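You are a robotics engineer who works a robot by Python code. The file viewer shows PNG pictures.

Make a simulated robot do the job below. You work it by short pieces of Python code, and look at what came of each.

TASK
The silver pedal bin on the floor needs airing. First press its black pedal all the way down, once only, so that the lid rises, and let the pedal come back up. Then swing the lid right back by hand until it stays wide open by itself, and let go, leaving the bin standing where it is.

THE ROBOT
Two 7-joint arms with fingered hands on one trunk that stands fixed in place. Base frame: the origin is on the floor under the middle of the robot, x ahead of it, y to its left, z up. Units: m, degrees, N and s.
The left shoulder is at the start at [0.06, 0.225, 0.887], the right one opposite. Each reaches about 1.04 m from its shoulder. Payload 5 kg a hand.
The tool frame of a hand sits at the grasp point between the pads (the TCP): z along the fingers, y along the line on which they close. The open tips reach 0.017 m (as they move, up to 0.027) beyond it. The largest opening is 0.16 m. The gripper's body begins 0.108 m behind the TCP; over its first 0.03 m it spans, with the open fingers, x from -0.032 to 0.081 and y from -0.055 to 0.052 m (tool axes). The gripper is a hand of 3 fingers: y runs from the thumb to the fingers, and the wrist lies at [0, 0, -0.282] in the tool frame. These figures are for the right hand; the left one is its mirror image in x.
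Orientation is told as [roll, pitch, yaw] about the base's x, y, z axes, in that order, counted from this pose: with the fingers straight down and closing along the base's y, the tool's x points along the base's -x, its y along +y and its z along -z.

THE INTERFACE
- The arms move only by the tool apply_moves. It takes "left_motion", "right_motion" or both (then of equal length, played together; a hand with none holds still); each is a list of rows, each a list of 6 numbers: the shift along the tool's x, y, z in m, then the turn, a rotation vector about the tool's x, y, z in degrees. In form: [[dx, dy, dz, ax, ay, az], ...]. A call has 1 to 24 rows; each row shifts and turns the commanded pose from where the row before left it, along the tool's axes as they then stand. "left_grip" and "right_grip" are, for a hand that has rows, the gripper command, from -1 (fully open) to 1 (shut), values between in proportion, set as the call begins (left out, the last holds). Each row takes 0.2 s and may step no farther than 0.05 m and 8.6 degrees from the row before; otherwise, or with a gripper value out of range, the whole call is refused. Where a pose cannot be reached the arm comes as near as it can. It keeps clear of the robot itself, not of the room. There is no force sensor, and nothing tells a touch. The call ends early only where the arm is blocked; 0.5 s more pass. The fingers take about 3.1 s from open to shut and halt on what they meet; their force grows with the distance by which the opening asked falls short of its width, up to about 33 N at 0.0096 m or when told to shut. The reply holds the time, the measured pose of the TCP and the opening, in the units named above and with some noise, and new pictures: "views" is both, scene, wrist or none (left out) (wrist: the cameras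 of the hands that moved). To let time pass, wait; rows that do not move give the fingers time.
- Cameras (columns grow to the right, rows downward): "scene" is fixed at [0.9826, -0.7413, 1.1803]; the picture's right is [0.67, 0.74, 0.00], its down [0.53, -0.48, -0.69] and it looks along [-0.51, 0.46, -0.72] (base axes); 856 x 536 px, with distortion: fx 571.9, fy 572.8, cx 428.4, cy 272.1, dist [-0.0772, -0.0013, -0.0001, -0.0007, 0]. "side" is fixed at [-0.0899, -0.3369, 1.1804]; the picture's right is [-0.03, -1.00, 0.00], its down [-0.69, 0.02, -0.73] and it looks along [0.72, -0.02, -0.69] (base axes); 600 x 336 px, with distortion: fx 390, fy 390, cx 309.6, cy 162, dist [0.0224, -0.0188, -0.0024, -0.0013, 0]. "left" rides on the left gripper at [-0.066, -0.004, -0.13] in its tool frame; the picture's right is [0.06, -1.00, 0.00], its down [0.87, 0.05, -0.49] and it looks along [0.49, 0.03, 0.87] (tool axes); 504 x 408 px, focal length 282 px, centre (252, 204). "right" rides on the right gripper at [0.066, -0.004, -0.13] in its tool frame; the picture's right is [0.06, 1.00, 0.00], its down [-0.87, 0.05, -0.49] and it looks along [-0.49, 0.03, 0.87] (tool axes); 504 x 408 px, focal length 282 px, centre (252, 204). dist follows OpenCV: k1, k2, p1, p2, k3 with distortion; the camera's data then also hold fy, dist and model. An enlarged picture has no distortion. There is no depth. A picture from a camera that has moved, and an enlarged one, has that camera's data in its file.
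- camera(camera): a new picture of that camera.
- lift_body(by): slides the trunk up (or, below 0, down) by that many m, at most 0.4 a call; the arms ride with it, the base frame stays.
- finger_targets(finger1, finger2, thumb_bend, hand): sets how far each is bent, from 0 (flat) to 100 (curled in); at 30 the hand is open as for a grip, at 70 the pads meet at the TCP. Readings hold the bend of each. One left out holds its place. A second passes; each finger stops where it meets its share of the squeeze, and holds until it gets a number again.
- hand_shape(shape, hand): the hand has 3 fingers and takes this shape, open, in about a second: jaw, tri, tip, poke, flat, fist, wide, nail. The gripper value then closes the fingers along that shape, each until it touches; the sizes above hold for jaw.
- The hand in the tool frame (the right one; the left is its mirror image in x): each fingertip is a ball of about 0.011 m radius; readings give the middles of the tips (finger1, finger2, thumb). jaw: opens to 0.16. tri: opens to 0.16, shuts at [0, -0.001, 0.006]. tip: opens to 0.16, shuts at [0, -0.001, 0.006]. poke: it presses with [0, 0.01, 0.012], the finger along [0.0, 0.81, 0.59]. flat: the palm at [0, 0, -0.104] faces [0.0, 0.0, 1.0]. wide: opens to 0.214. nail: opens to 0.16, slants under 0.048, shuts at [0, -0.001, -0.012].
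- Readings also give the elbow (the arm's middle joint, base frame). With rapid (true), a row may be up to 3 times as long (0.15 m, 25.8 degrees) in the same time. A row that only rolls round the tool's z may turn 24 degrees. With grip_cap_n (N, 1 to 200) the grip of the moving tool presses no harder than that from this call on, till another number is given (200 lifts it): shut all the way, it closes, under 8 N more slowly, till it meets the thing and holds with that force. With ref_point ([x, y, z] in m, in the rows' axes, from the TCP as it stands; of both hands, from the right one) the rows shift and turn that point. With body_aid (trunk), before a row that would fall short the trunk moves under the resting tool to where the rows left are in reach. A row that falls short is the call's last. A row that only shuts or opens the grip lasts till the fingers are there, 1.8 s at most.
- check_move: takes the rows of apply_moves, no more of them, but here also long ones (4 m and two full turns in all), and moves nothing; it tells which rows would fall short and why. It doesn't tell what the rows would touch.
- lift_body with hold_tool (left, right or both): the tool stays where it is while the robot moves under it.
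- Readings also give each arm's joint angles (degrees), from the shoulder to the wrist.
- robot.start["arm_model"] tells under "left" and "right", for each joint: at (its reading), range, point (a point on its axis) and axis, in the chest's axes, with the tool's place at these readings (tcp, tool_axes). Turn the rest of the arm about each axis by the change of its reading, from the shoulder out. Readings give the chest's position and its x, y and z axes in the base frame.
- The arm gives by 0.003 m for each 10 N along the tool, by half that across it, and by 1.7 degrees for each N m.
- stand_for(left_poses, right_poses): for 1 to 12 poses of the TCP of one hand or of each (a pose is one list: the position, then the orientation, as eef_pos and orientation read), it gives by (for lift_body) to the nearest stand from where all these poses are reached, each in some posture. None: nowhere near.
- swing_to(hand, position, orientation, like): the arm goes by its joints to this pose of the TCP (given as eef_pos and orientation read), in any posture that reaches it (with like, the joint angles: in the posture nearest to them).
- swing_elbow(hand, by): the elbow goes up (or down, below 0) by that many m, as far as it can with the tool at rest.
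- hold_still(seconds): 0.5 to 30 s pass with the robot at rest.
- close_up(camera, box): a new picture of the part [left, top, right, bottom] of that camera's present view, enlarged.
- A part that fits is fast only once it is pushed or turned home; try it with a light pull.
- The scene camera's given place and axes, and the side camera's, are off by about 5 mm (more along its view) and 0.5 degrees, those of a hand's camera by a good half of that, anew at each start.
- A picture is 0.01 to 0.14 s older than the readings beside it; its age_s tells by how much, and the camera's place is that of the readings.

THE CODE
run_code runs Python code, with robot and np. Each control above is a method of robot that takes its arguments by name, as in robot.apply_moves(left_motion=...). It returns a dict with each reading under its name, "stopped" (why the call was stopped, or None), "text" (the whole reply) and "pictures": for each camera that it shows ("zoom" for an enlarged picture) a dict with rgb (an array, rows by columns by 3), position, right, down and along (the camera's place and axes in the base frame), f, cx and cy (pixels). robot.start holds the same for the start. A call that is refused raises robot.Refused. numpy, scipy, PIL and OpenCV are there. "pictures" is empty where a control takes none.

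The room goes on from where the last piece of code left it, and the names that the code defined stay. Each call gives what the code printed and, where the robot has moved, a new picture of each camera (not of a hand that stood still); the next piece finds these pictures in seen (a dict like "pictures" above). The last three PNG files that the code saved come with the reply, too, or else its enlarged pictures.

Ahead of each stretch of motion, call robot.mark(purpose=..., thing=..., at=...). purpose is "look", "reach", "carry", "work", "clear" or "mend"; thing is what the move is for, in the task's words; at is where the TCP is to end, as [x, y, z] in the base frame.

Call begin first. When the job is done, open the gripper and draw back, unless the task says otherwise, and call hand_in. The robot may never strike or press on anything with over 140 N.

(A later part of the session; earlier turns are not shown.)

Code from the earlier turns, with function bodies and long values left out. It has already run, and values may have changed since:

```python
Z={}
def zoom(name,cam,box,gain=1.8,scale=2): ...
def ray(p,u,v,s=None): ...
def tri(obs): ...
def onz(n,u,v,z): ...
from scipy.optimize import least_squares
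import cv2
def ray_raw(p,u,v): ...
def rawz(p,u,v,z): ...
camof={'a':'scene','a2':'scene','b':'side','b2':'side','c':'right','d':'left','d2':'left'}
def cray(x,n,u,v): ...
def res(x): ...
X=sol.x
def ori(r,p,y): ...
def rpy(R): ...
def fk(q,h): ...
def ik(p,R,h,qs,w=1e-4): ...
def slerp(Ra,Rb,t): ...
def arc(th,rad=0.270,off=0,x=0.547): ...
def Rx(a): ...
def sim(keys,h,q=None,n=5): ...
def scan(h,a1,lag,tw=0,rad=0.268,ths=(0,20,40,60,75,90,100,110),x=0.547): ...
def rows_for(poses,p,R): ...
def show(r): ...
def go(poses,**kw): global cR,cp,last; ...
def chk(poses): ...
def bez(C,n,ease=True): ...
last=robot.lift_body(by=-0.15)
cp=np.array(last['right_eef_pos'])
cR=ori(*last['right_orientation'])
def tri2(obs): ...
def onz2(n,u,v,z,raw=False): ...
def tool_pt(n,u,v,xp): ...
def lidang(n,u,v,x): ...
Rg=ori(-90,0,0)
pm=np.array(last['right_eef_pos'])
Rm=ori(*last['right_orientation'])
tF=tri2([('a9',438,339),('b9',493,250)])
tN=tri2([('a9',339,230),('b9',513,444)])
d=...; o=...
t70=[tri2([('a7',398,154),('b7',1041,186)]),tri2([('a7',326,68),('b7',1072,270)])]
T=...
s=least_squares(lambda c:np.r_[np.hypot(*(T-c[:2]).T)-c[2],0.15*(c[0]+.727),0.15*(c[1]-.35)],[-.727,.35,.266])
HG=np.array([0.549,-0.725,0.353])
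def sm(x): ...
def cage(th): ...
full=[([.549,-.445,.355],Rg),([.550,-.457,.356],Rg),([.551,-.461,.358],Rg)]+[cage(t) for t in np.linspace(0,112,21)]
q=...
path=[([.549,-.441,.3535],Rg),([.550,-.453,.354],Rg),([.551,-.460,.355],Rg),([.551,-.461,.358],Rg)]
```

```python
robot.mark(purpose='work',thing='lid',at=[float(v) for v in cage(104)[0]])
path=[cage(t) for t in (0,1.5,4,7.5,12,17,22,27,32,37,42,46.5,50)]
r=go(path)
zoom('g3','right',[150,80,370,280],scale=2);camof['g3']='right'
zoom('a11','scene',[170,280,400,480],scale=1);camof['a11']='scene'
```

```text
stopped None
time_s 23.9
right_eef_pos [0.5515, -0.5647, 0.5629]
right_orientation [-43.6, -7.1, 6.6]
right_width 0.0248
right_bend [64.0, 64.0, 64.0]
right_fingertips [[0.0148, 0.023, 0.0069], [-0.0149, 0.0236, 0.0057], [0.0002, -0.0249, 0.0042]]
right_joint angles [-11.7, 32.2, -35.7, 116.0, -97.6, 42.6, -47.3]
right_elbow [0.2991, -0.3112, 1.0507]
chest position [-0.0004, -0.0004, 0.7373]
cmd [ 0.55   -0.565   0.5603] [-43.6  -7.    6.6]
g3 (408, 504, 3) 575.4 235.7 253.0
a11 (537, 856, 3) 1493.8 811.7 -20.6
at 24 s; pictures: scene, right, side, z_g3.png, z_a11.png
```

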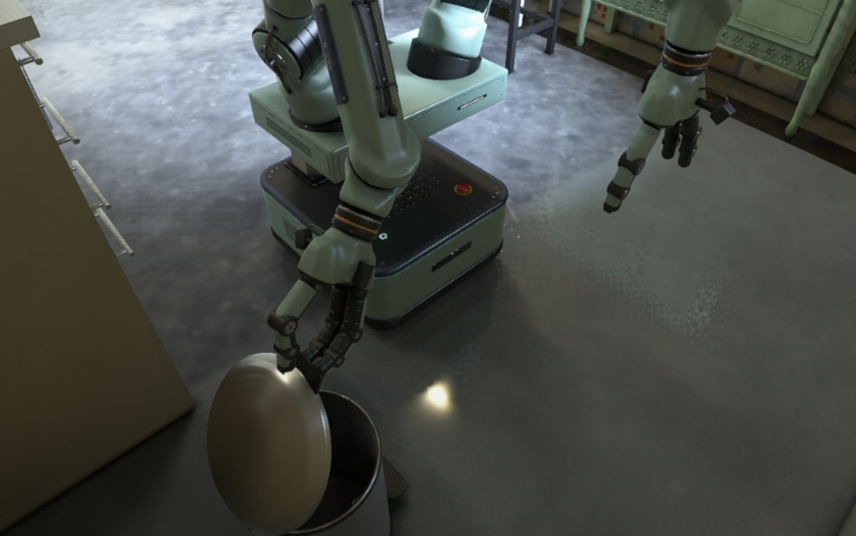

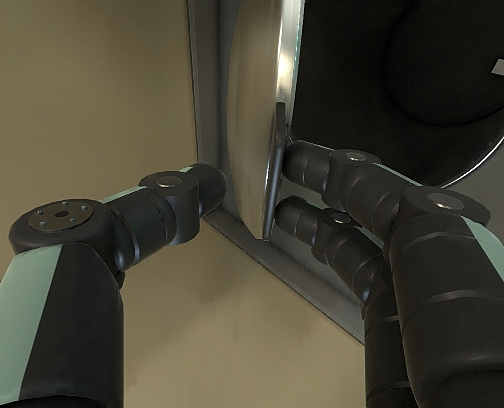

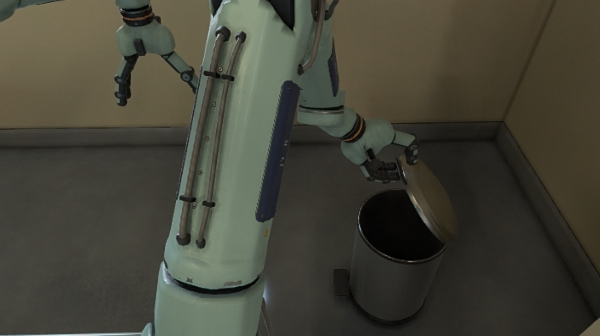

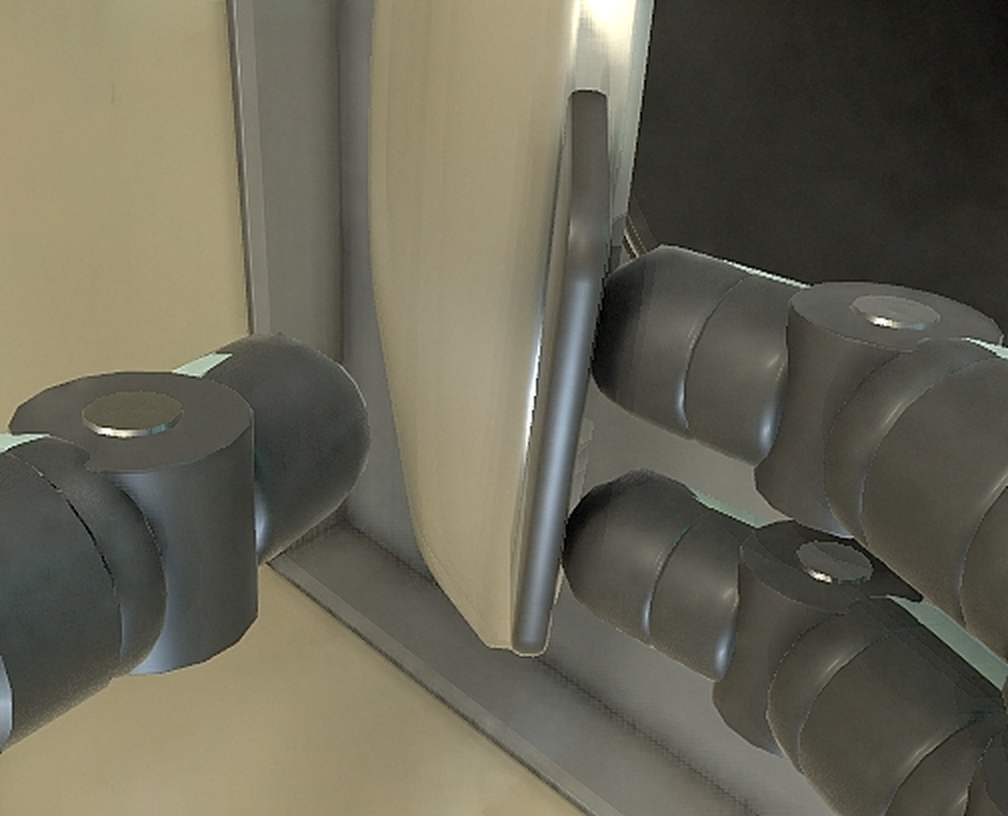

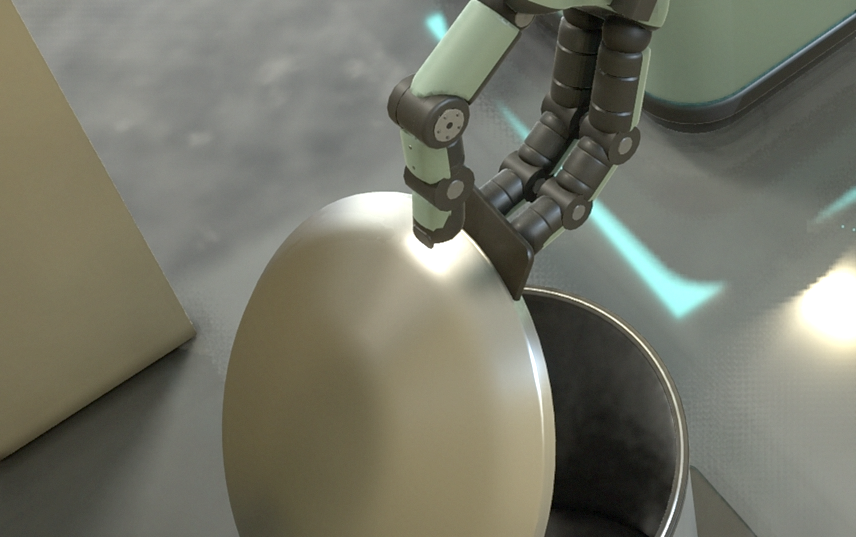

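```python
def onx(n,u,v,x,raw=True):
    o,d=ray(Z[n],u,v) if raw else cray(X,n,u,v);return o+d*(x-o[0])/d[0]
def pol(q): return round(float(np.degrees(np.arctan2(q[2]-HG[2],q[1]-HG[1]))),1),round(float(np.hypot(q[2]-HG[2],q[1]-HG[1])),4)
print('far corner closed',pol(onx('g2',493,686,.585)),'now',pol(onx('g3',528,655,.585)))
print('root closed',pol(onx('g2',528,117,.513)),'now',pol(onx('g3',588,91,.513)))
q=onx('a11',535,254,.583,False)+np.array([0,0,.003]);print('scene far',pol(q))
def tips():
    pm=np.array(last['right_eef_pos']);Rm=ori(*last['right_orientation'])
    for t in last['right_fingertips']:
        q=pm+Rm@np.array(t);print('tip',q.round(4),pol(q))
tips()
```

```text
far corner closed (0.2, 0.2648) now (50.4, 0.2621)
root closed (0.2, 0.2349) now (50.4, 0.2322)
scene far (50.1, 0.2623)
tip [ 0.5381 -0.5543  0.5404] (47.7, 0.2535)
tip [ 0.5672 -0.5496  0.5445] (47.5, 0.2597)
tip [ 0.552  -0.5857  0.5769] (58.1, 0.2637)
at 24 s; pictures: none, as the robot has not moved
```

```python
def cage(th):
    f=sm((th-10)/85)
    lag=3.2+2.8*sm((th-50)/45)+max(0,th-98)*0.5;yaw=21*f
    R=Rx(th-lag)@ori(-90,0,yaw)
    rho=0.2541-0.004*sm((th-50)/10)-0.0026*sm((th-55)/35)
    ball=arc(th,rho,-0.0125,x=0.550)
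    return ball-R@np.array([0,.0235,.0063]),R
path=[cage(t) for t in (52.5,56.5,61,65.5,70,74.5,78.5,82,85,87.5,89.5)]
chk(path)
r=go(path);tips()
zoom('g4','right',[150,80,370,280],scale=2);camof['g4']='right'
zoom('a12','scene',[100,280,400,536],scale=1);camof['a12']='scene'
```

```text
max step 0.020342533508008187 4.54076484741258
every row is in reach
right fingertips at the last pose, as now bent (base frame): [[0.535, -0.712, 0.596], [0.563, -0.711, 0.607], [0.549, -0.759, 0.608]]
stopped None
time_s 26.6
right_eef_pos [0.5472, -0.7331, 0.6108]
right_orientation [-6.7, -20.7, 2.3]
right_width 0.025
right_bend [64.0, 64.0, 64.0]
right_fingertips [[0.0148, 0.023, 0.0069], [-0.0149, 0.0236, 0.0057], [0.0002, -0.0249, 0.0042]]
right_joint angles [50.2, 25.7, 5.8, 79.5, -19.7, 49.0, -149.5]
right_elbow [0.196, -0.4897, 1.009]
chest position [-0.0005, -0.0004, 0.7373]
cmd [ 0.5478 -0.733   0.6089] [ -6.8 -20.6   2.4]
tip [ 0.5359 -0.7115  0.5966] (86.8, 0.244)
tip [ 0.5632 -0.7097  0.6082] (86.6, 0.2557)
tip [ 0.5485 -0.7583  0.6095] (97.4, 0.2587)
g4 (408, 504, 3) 575.4 235.7 253.0
a12 (537, 856, 3) 1144.1 800.2 -15.8
at 27 s; pictures: scene, right, side, z_g4.png, z_a12.png
```

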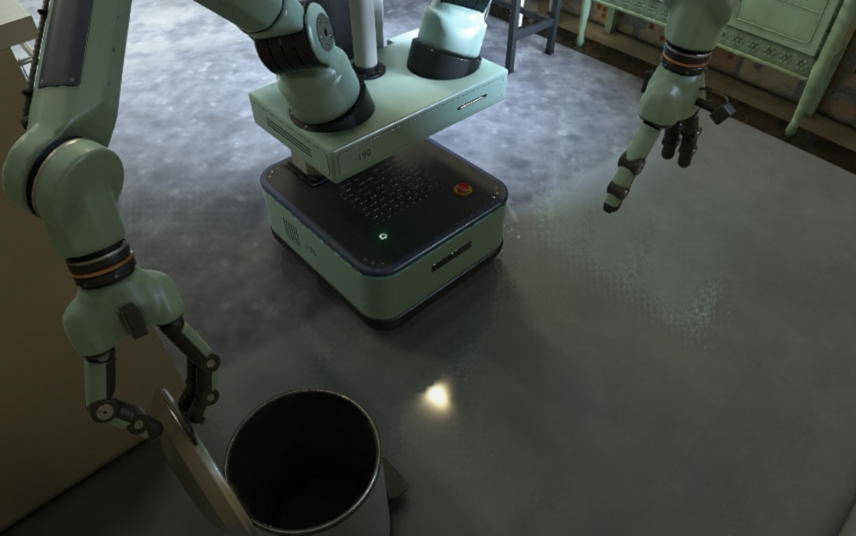

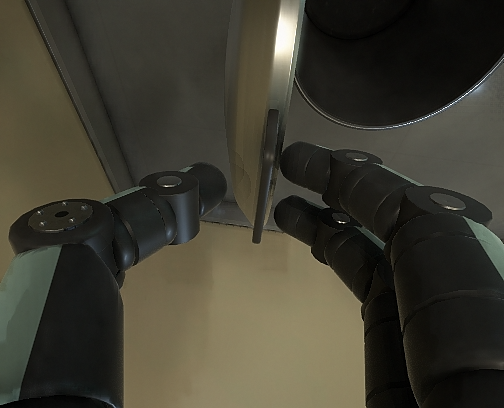

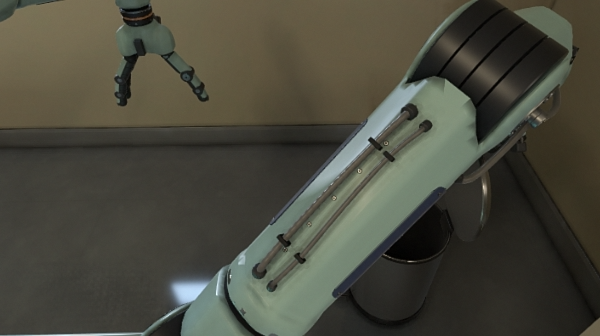

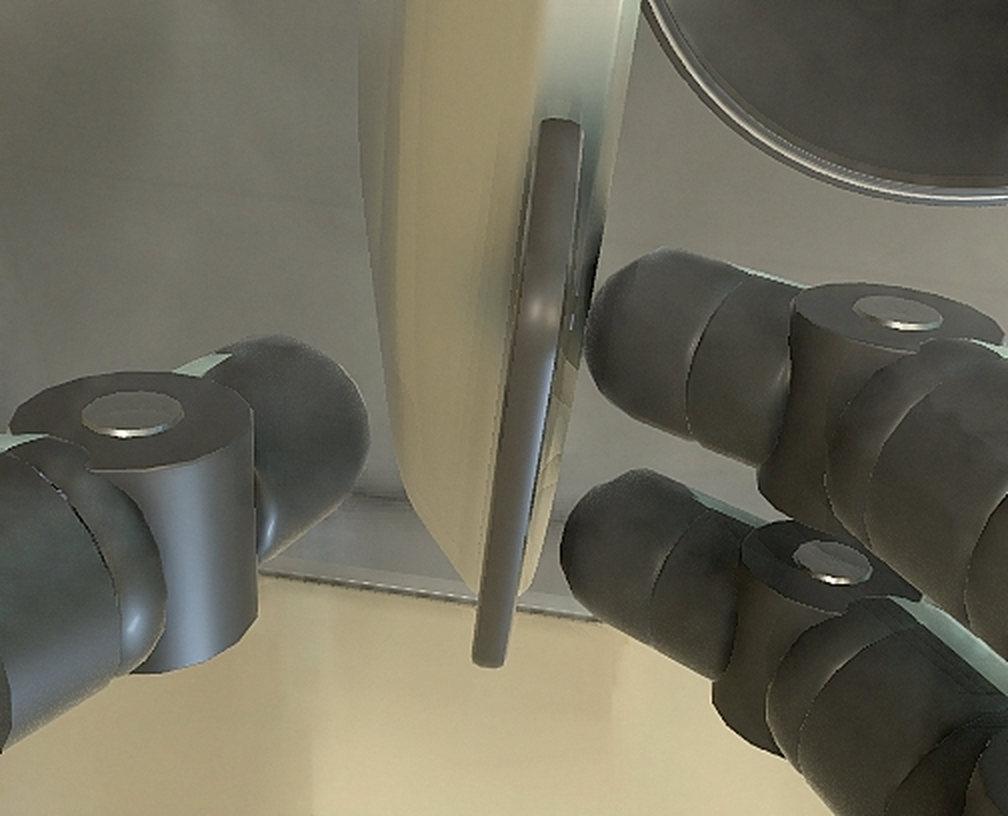

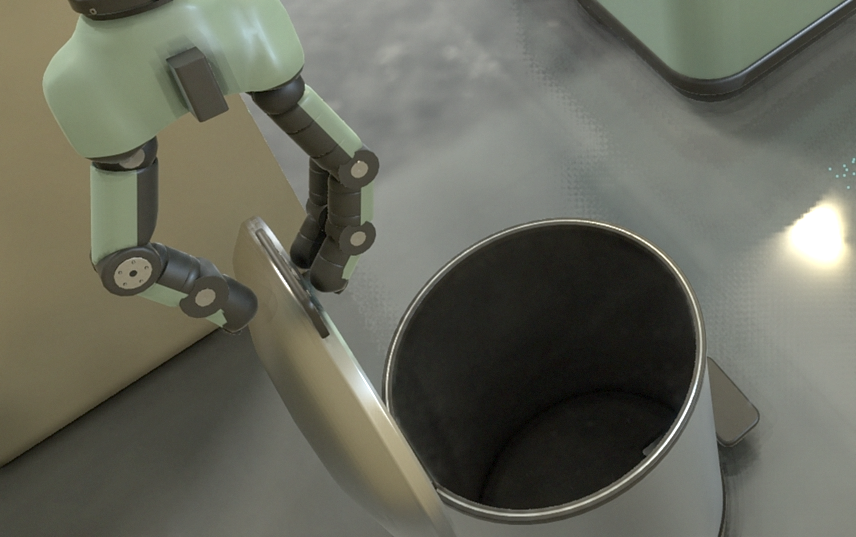

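```python
print('lid',pol(onx('g4',488,666,.585)))
path=[cage(t) for t in (91.5,93.5,95.5,97)]
r=go(path);tips()
zoom('g5','right',[150,80,370,280],scale=2);camof['g5']='right'
zoom('a13','scene',[100,280,400,536],scale=1);camof['a13']='scene'
```

```text
lid (90.8, 0.2651)
stopped None
time_s 28.0
right_eef_pos [0.5474, -0.7641, 0.6078]
right_orientation [1.4, -20.9, -0.5]
right_width 0.0257
right_bend [61.0, 63.0, 64.0]
right_fingertips [[0.0151, 0.0276, 0.0073], [-0.0145, 0.0238, 0.0069], [0.0002, -0.0249, 0.0042]]
right_joint angles [55.1, 33.2, 8.4, 63.9, -18.0, 65.4, -160.4]
right_elbow [0.2087, -0.5228, 0.9671]
chest position [-0.0005, -0.0004, 0.7373]
cmd [ 0.5477 -0.7664  0.6056] [  1.1 -21.   -0.4]
tip [ 0.5359 -0.7362  0.5962] (92.6, 0.2435)
tip [ 0.5634 -0.7403  0.6071] (93.4, 0.2545)
tip [ 0.5487 -0.7889  0.6032] (104.3, 0.2583)
g5 (408, 504, 3) 575.4 235.7 253.0
a13 (537, 856, 3) 1144.1 800.2 -15.8
at 28 s; pictures: scene, right, side, z_g5.png, z_a13.png
```

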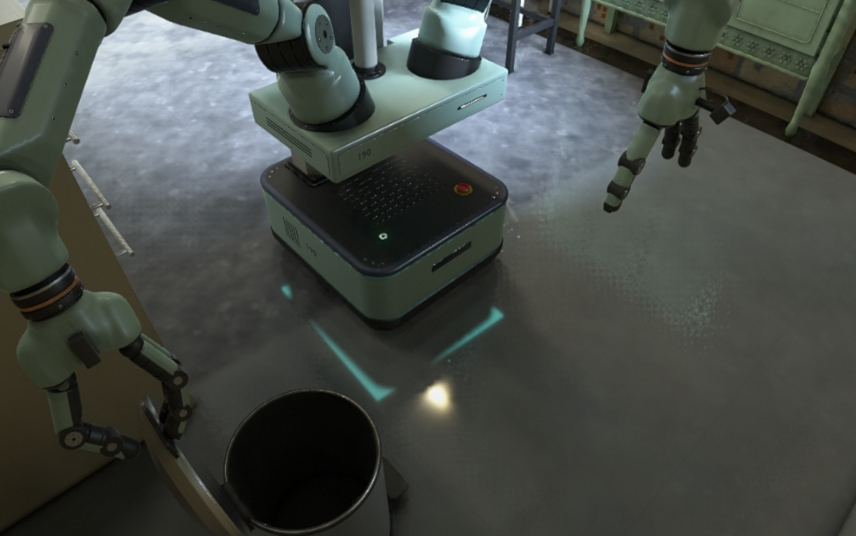

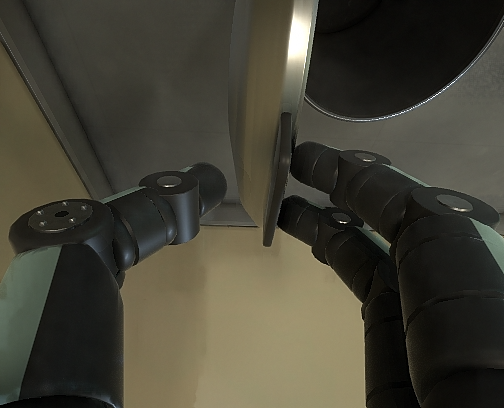

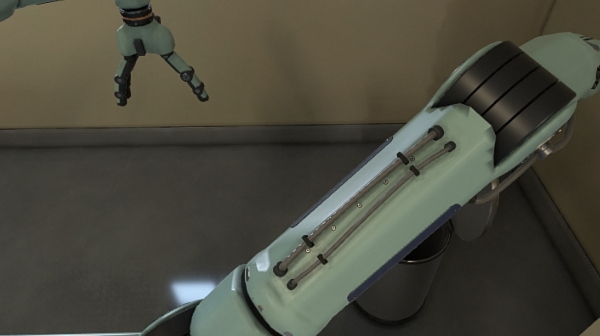

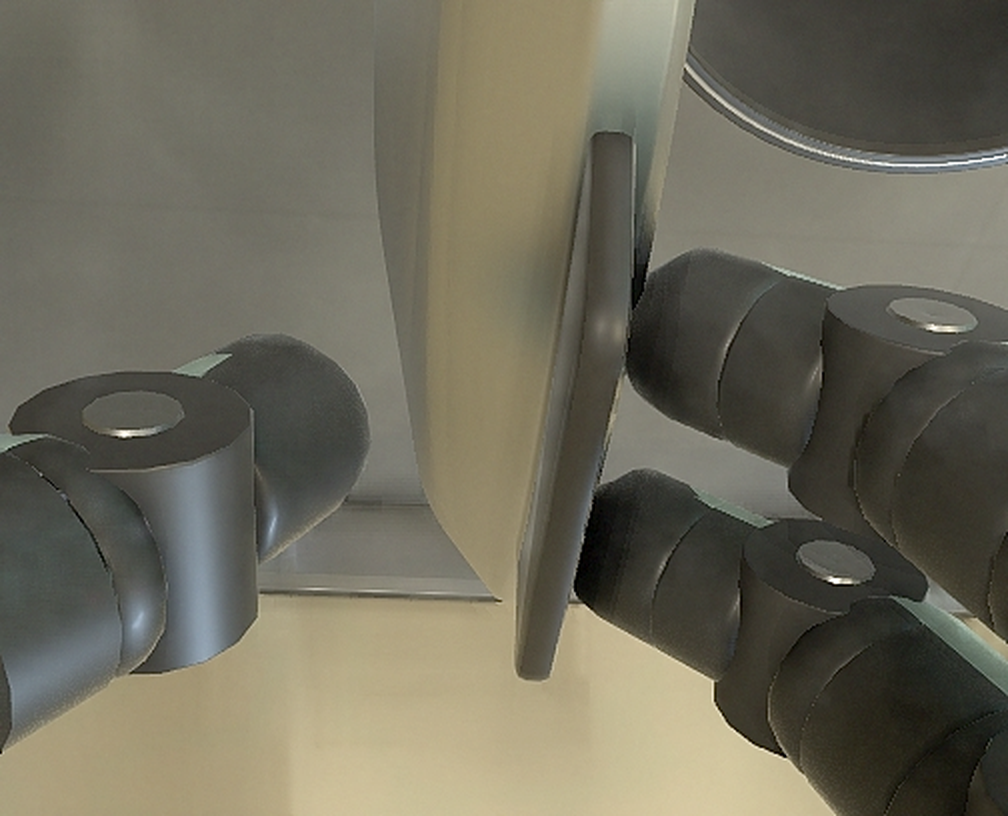

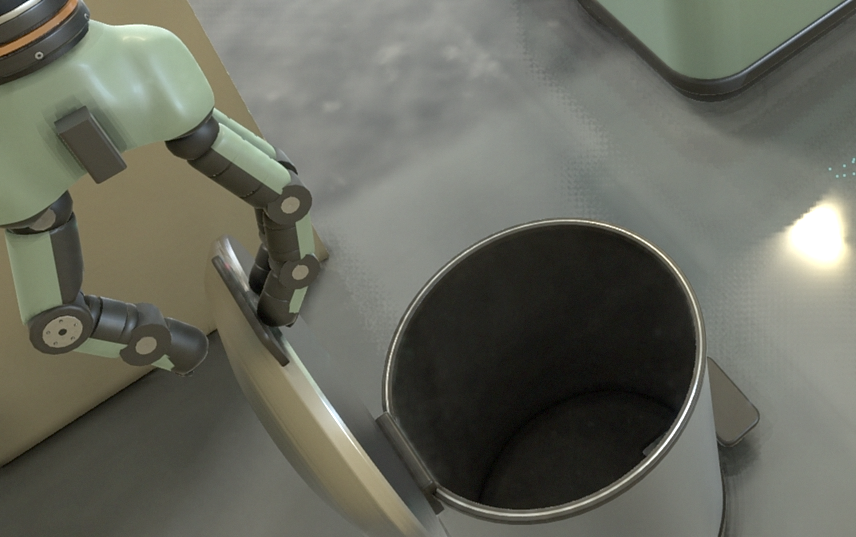

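```python
print('lid',pol(onx('g5',532,680,.585)))
robot.mark(purpose='clear',thing='lid',at=[0.50,-0.72,0.74])
path=[cage(t) for t in (96,95,94,93.5,93.5)]
r=go(path,right_grip=0.1);tips()
zoom('g6','right',[150,80,370,280],scale=2);camof['g6']='right'
zoom('a14','scene',[100,280,400,536],scale=1);camof['a14']='scene'
```

```text
lid (96.2, 0.2654)
stopped None
time_s 29.1
right_eef_pos [0.5471, -0.7523, 0.6083]
right_orientation [-2.3, -20.9, 0.7]
right_width 0.0711
right_bend [52.0, 52.0, 52.0]
right_fingertips [[0.0147, 0.0456, 0.0056], [-0.0144, 0.0464, 0.0067], [0.0003, -0.047, 0.0054]]
right_joint angles [53.4, 29.5, 7.6, 71.6, -18.2, 57.3, -155.8]
right_elbow [0.2036, -0.5091, 0.9833]
chest position [-0.0004, -0.0005, 0.7373]
cmd [ 0.5477 -0.7509  0.6077] [ -2.7 -21.    1. ]
tip [ 0.5355 -0.7071  0.5961] (85.8, 0.2438)
tip [ 0.563  -0.706   0.6054] (85.7, 0.2532)
tip [ 0.5486 -0.7995  0.6049] (106.5, 0.2627)
g6 (408, 504, 3) 575.4 235.7 253.0
a14 (537, 856, 3) 1144.1 800.2 -15.8
at 29 s; pictures: scene, right, side, z_g6.png, z_a14.png
```

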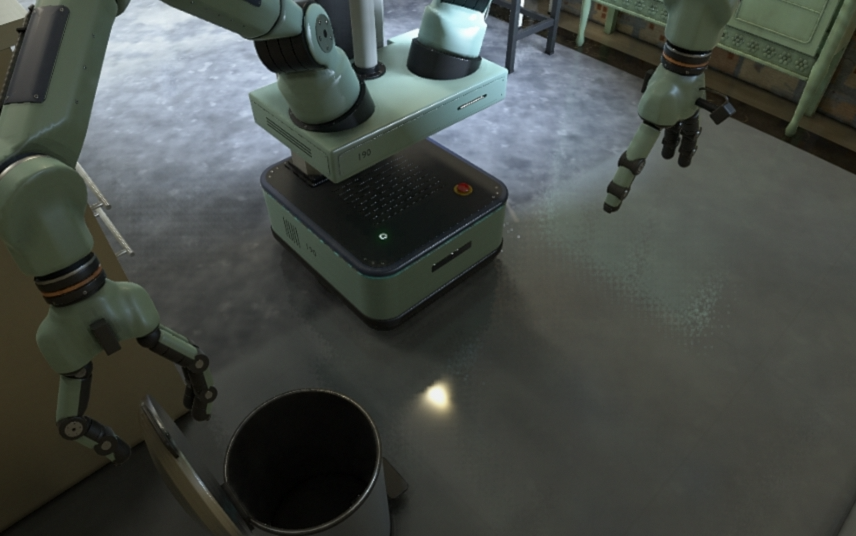

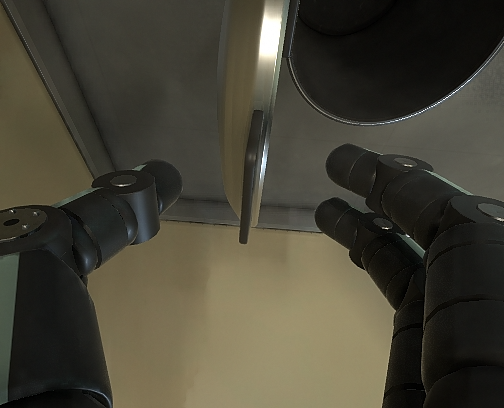

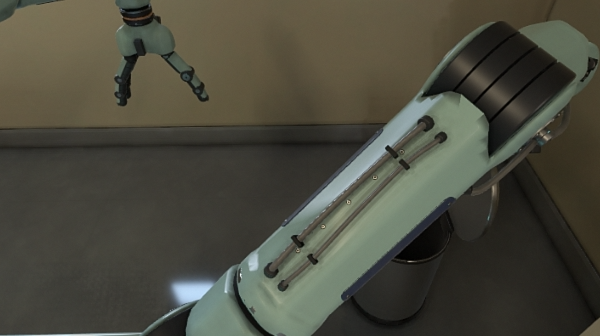

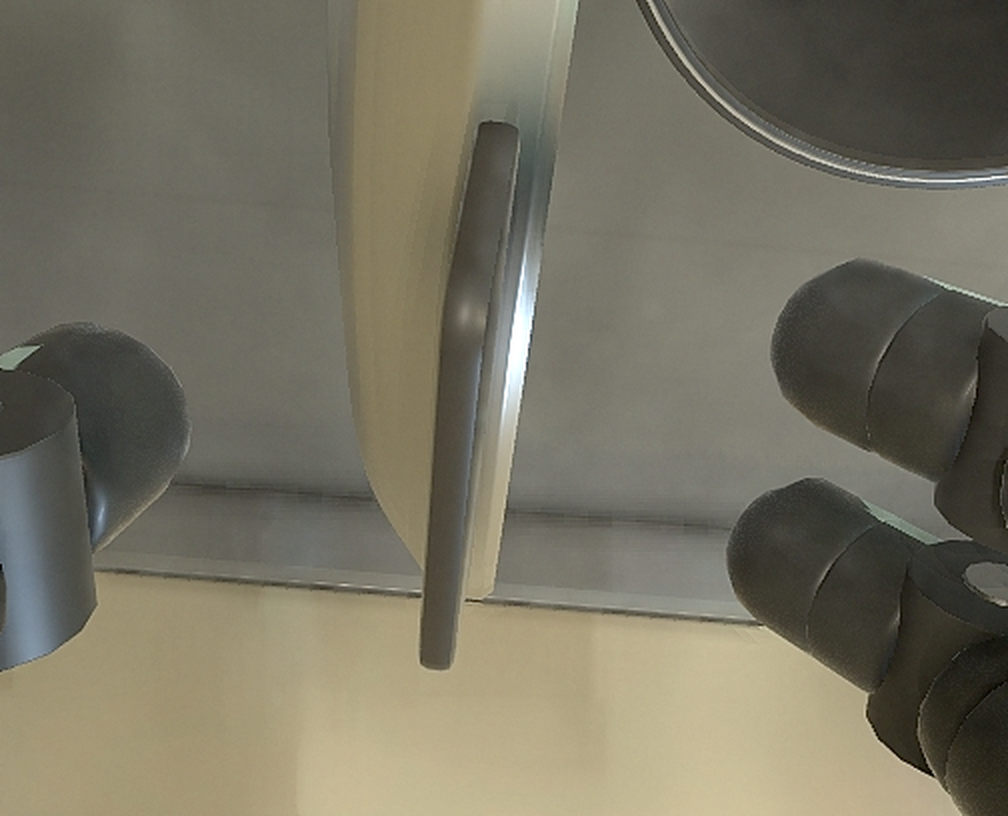

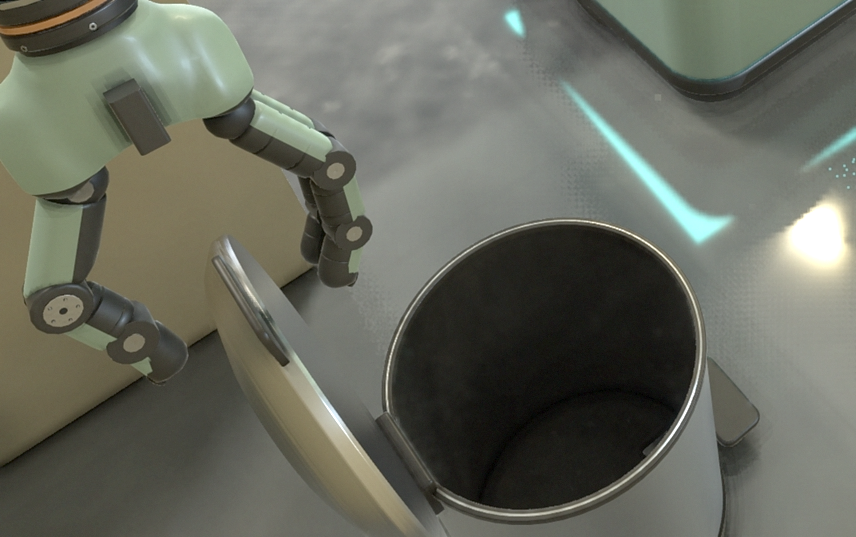

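```python
print('lid',pol(onx('g6',436,668,.585)))
robot.mark(purpose='clear',thing='lid',at=[0.49,-0.67,0.77])
Re=ori(-6,-15,1)
P,u=bez([cp,cp-0.11*cR[:,2],[.49,-.67,.77]],8)
path=[(p,slerp(cR,Re,a)) for p,a in zip(P,u)]
chk(path)
r=go(path,right_grip=-1.0)
r=robot.hold_still(seconds=1.5)
zoom('a15','scene',[100,280,400,536],scale=1);camof['a15']='scene'
zoom('b15','side',[300,100,500,330],scale=2);camof['b15']='side'
A=Z['a14']['rgb'].astype(float);B=Z['a15']['rgb'].astype(float)
for nm,(y0,y1,x0,x1) in {'lid':(330,530,240,420),'rim':(210,530,420,770)}.items():
    print(nm,cv2.phaseCorrelate(A[y0:y1,x0:x1].mean(2),B[y0:y1,x0:x1].mean(2)))
```

```text
lid (96.3, 0.2638)
max step 0.031174200160986158 1.0826797594636546
every row is in reach
right fingertips at the last pose, as now bent (base frame): [[0.476, -0.626, 0.757], [0.506, -0.625, 0.764], [0.49, -0.718, 0.771]]
stopped None
time_s 31.2
right_eef_pos [0.4897, -0.6715, 0.7709]
right_orientation [-6.0, -15.0, 1.1]
right_width 0.1598
right_bend [30.0, 29.0, 30.0]
right_fingertips [[0.0156, 0.0907, 0.0055], [-0.0151, 0.0906, 0.006], [-0.0004, -0.0914, 0.0048]]
right_joint angles [43.7, 9.4, 5.6, 80.6, -32.6, 73.4, -148.8]
right_elbow [0.135, -0.4207, 1.0787]
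chest position [-0.0004, -0.0005, 0.7373]
cmd [ 0.49 -0.67  0.77] [ -6. -15.   1.]
a15 (537, 856, 3) 1144.1 800.2 -15.8
b15 (332, 600, 3) 563.2 169.6 89.3
lid ((-0.04259882616685218, 0.06372486907879704), 0.831785017144268)
rim ((0.01188786015484311, 0.030488601334326404), 0.8676265233865671)
at 33 s; pictures: scene, right, side, z_a15.png, z_b15.png
```

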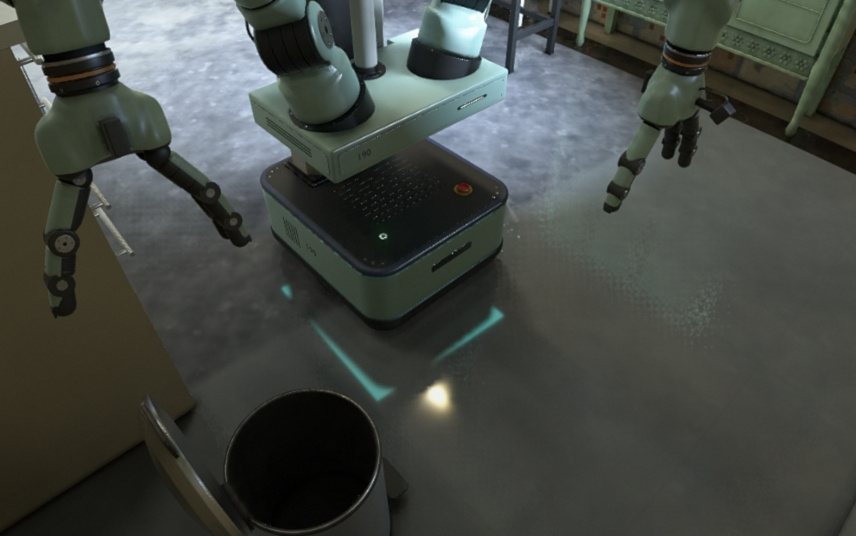

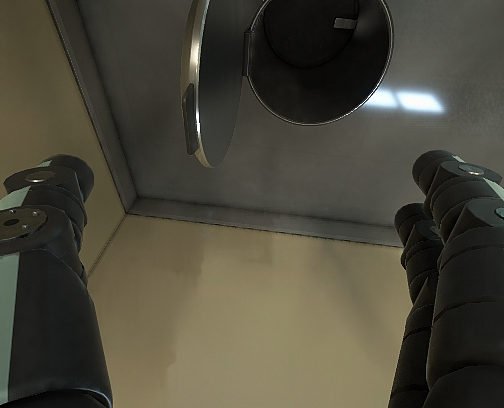

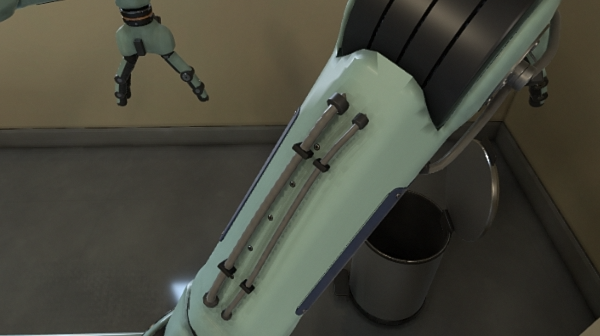

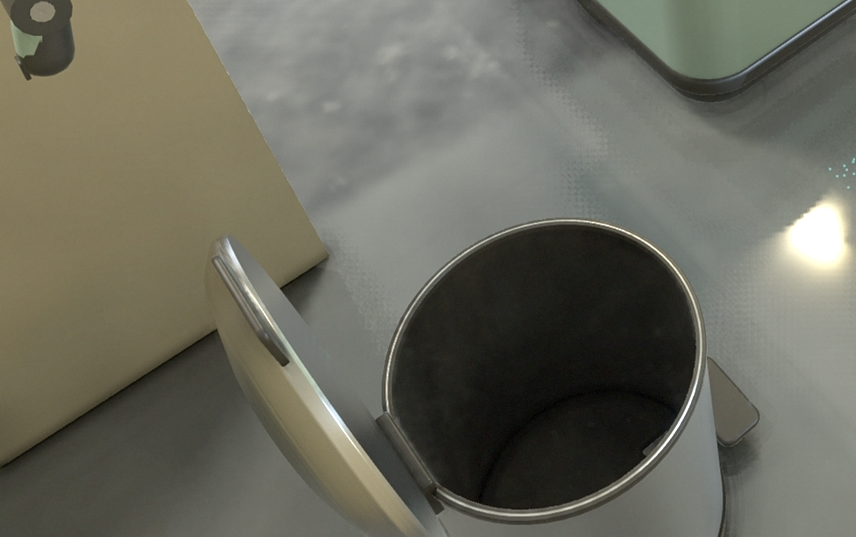

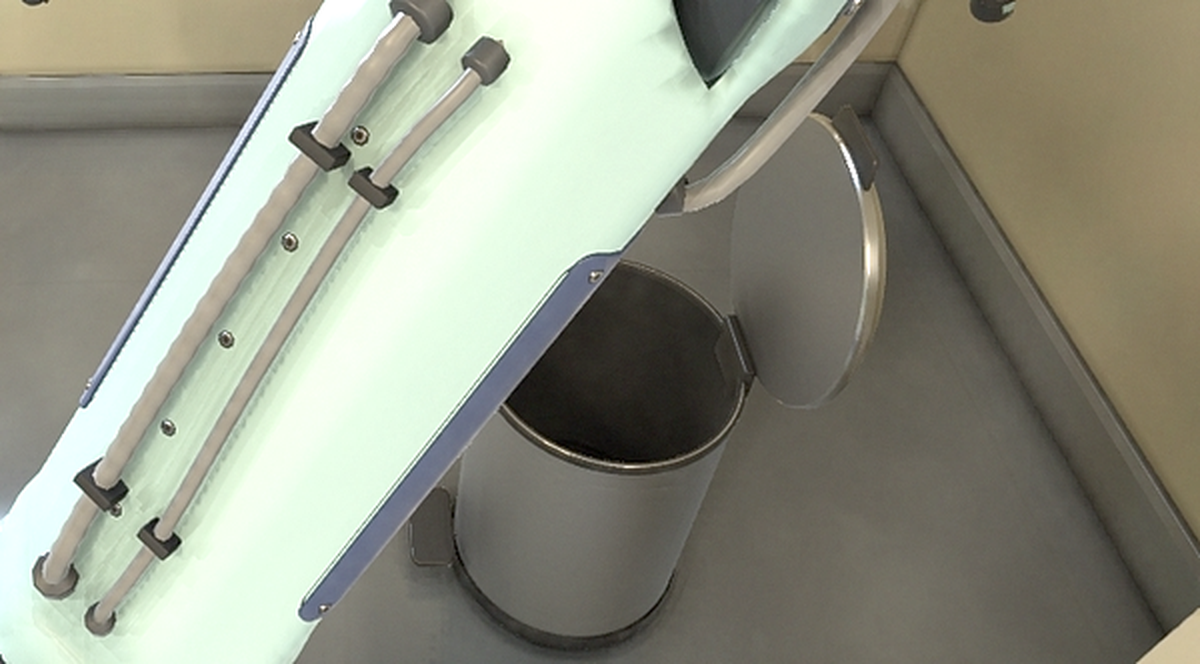

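Request:
hand_in()

```text
Handed in.
```

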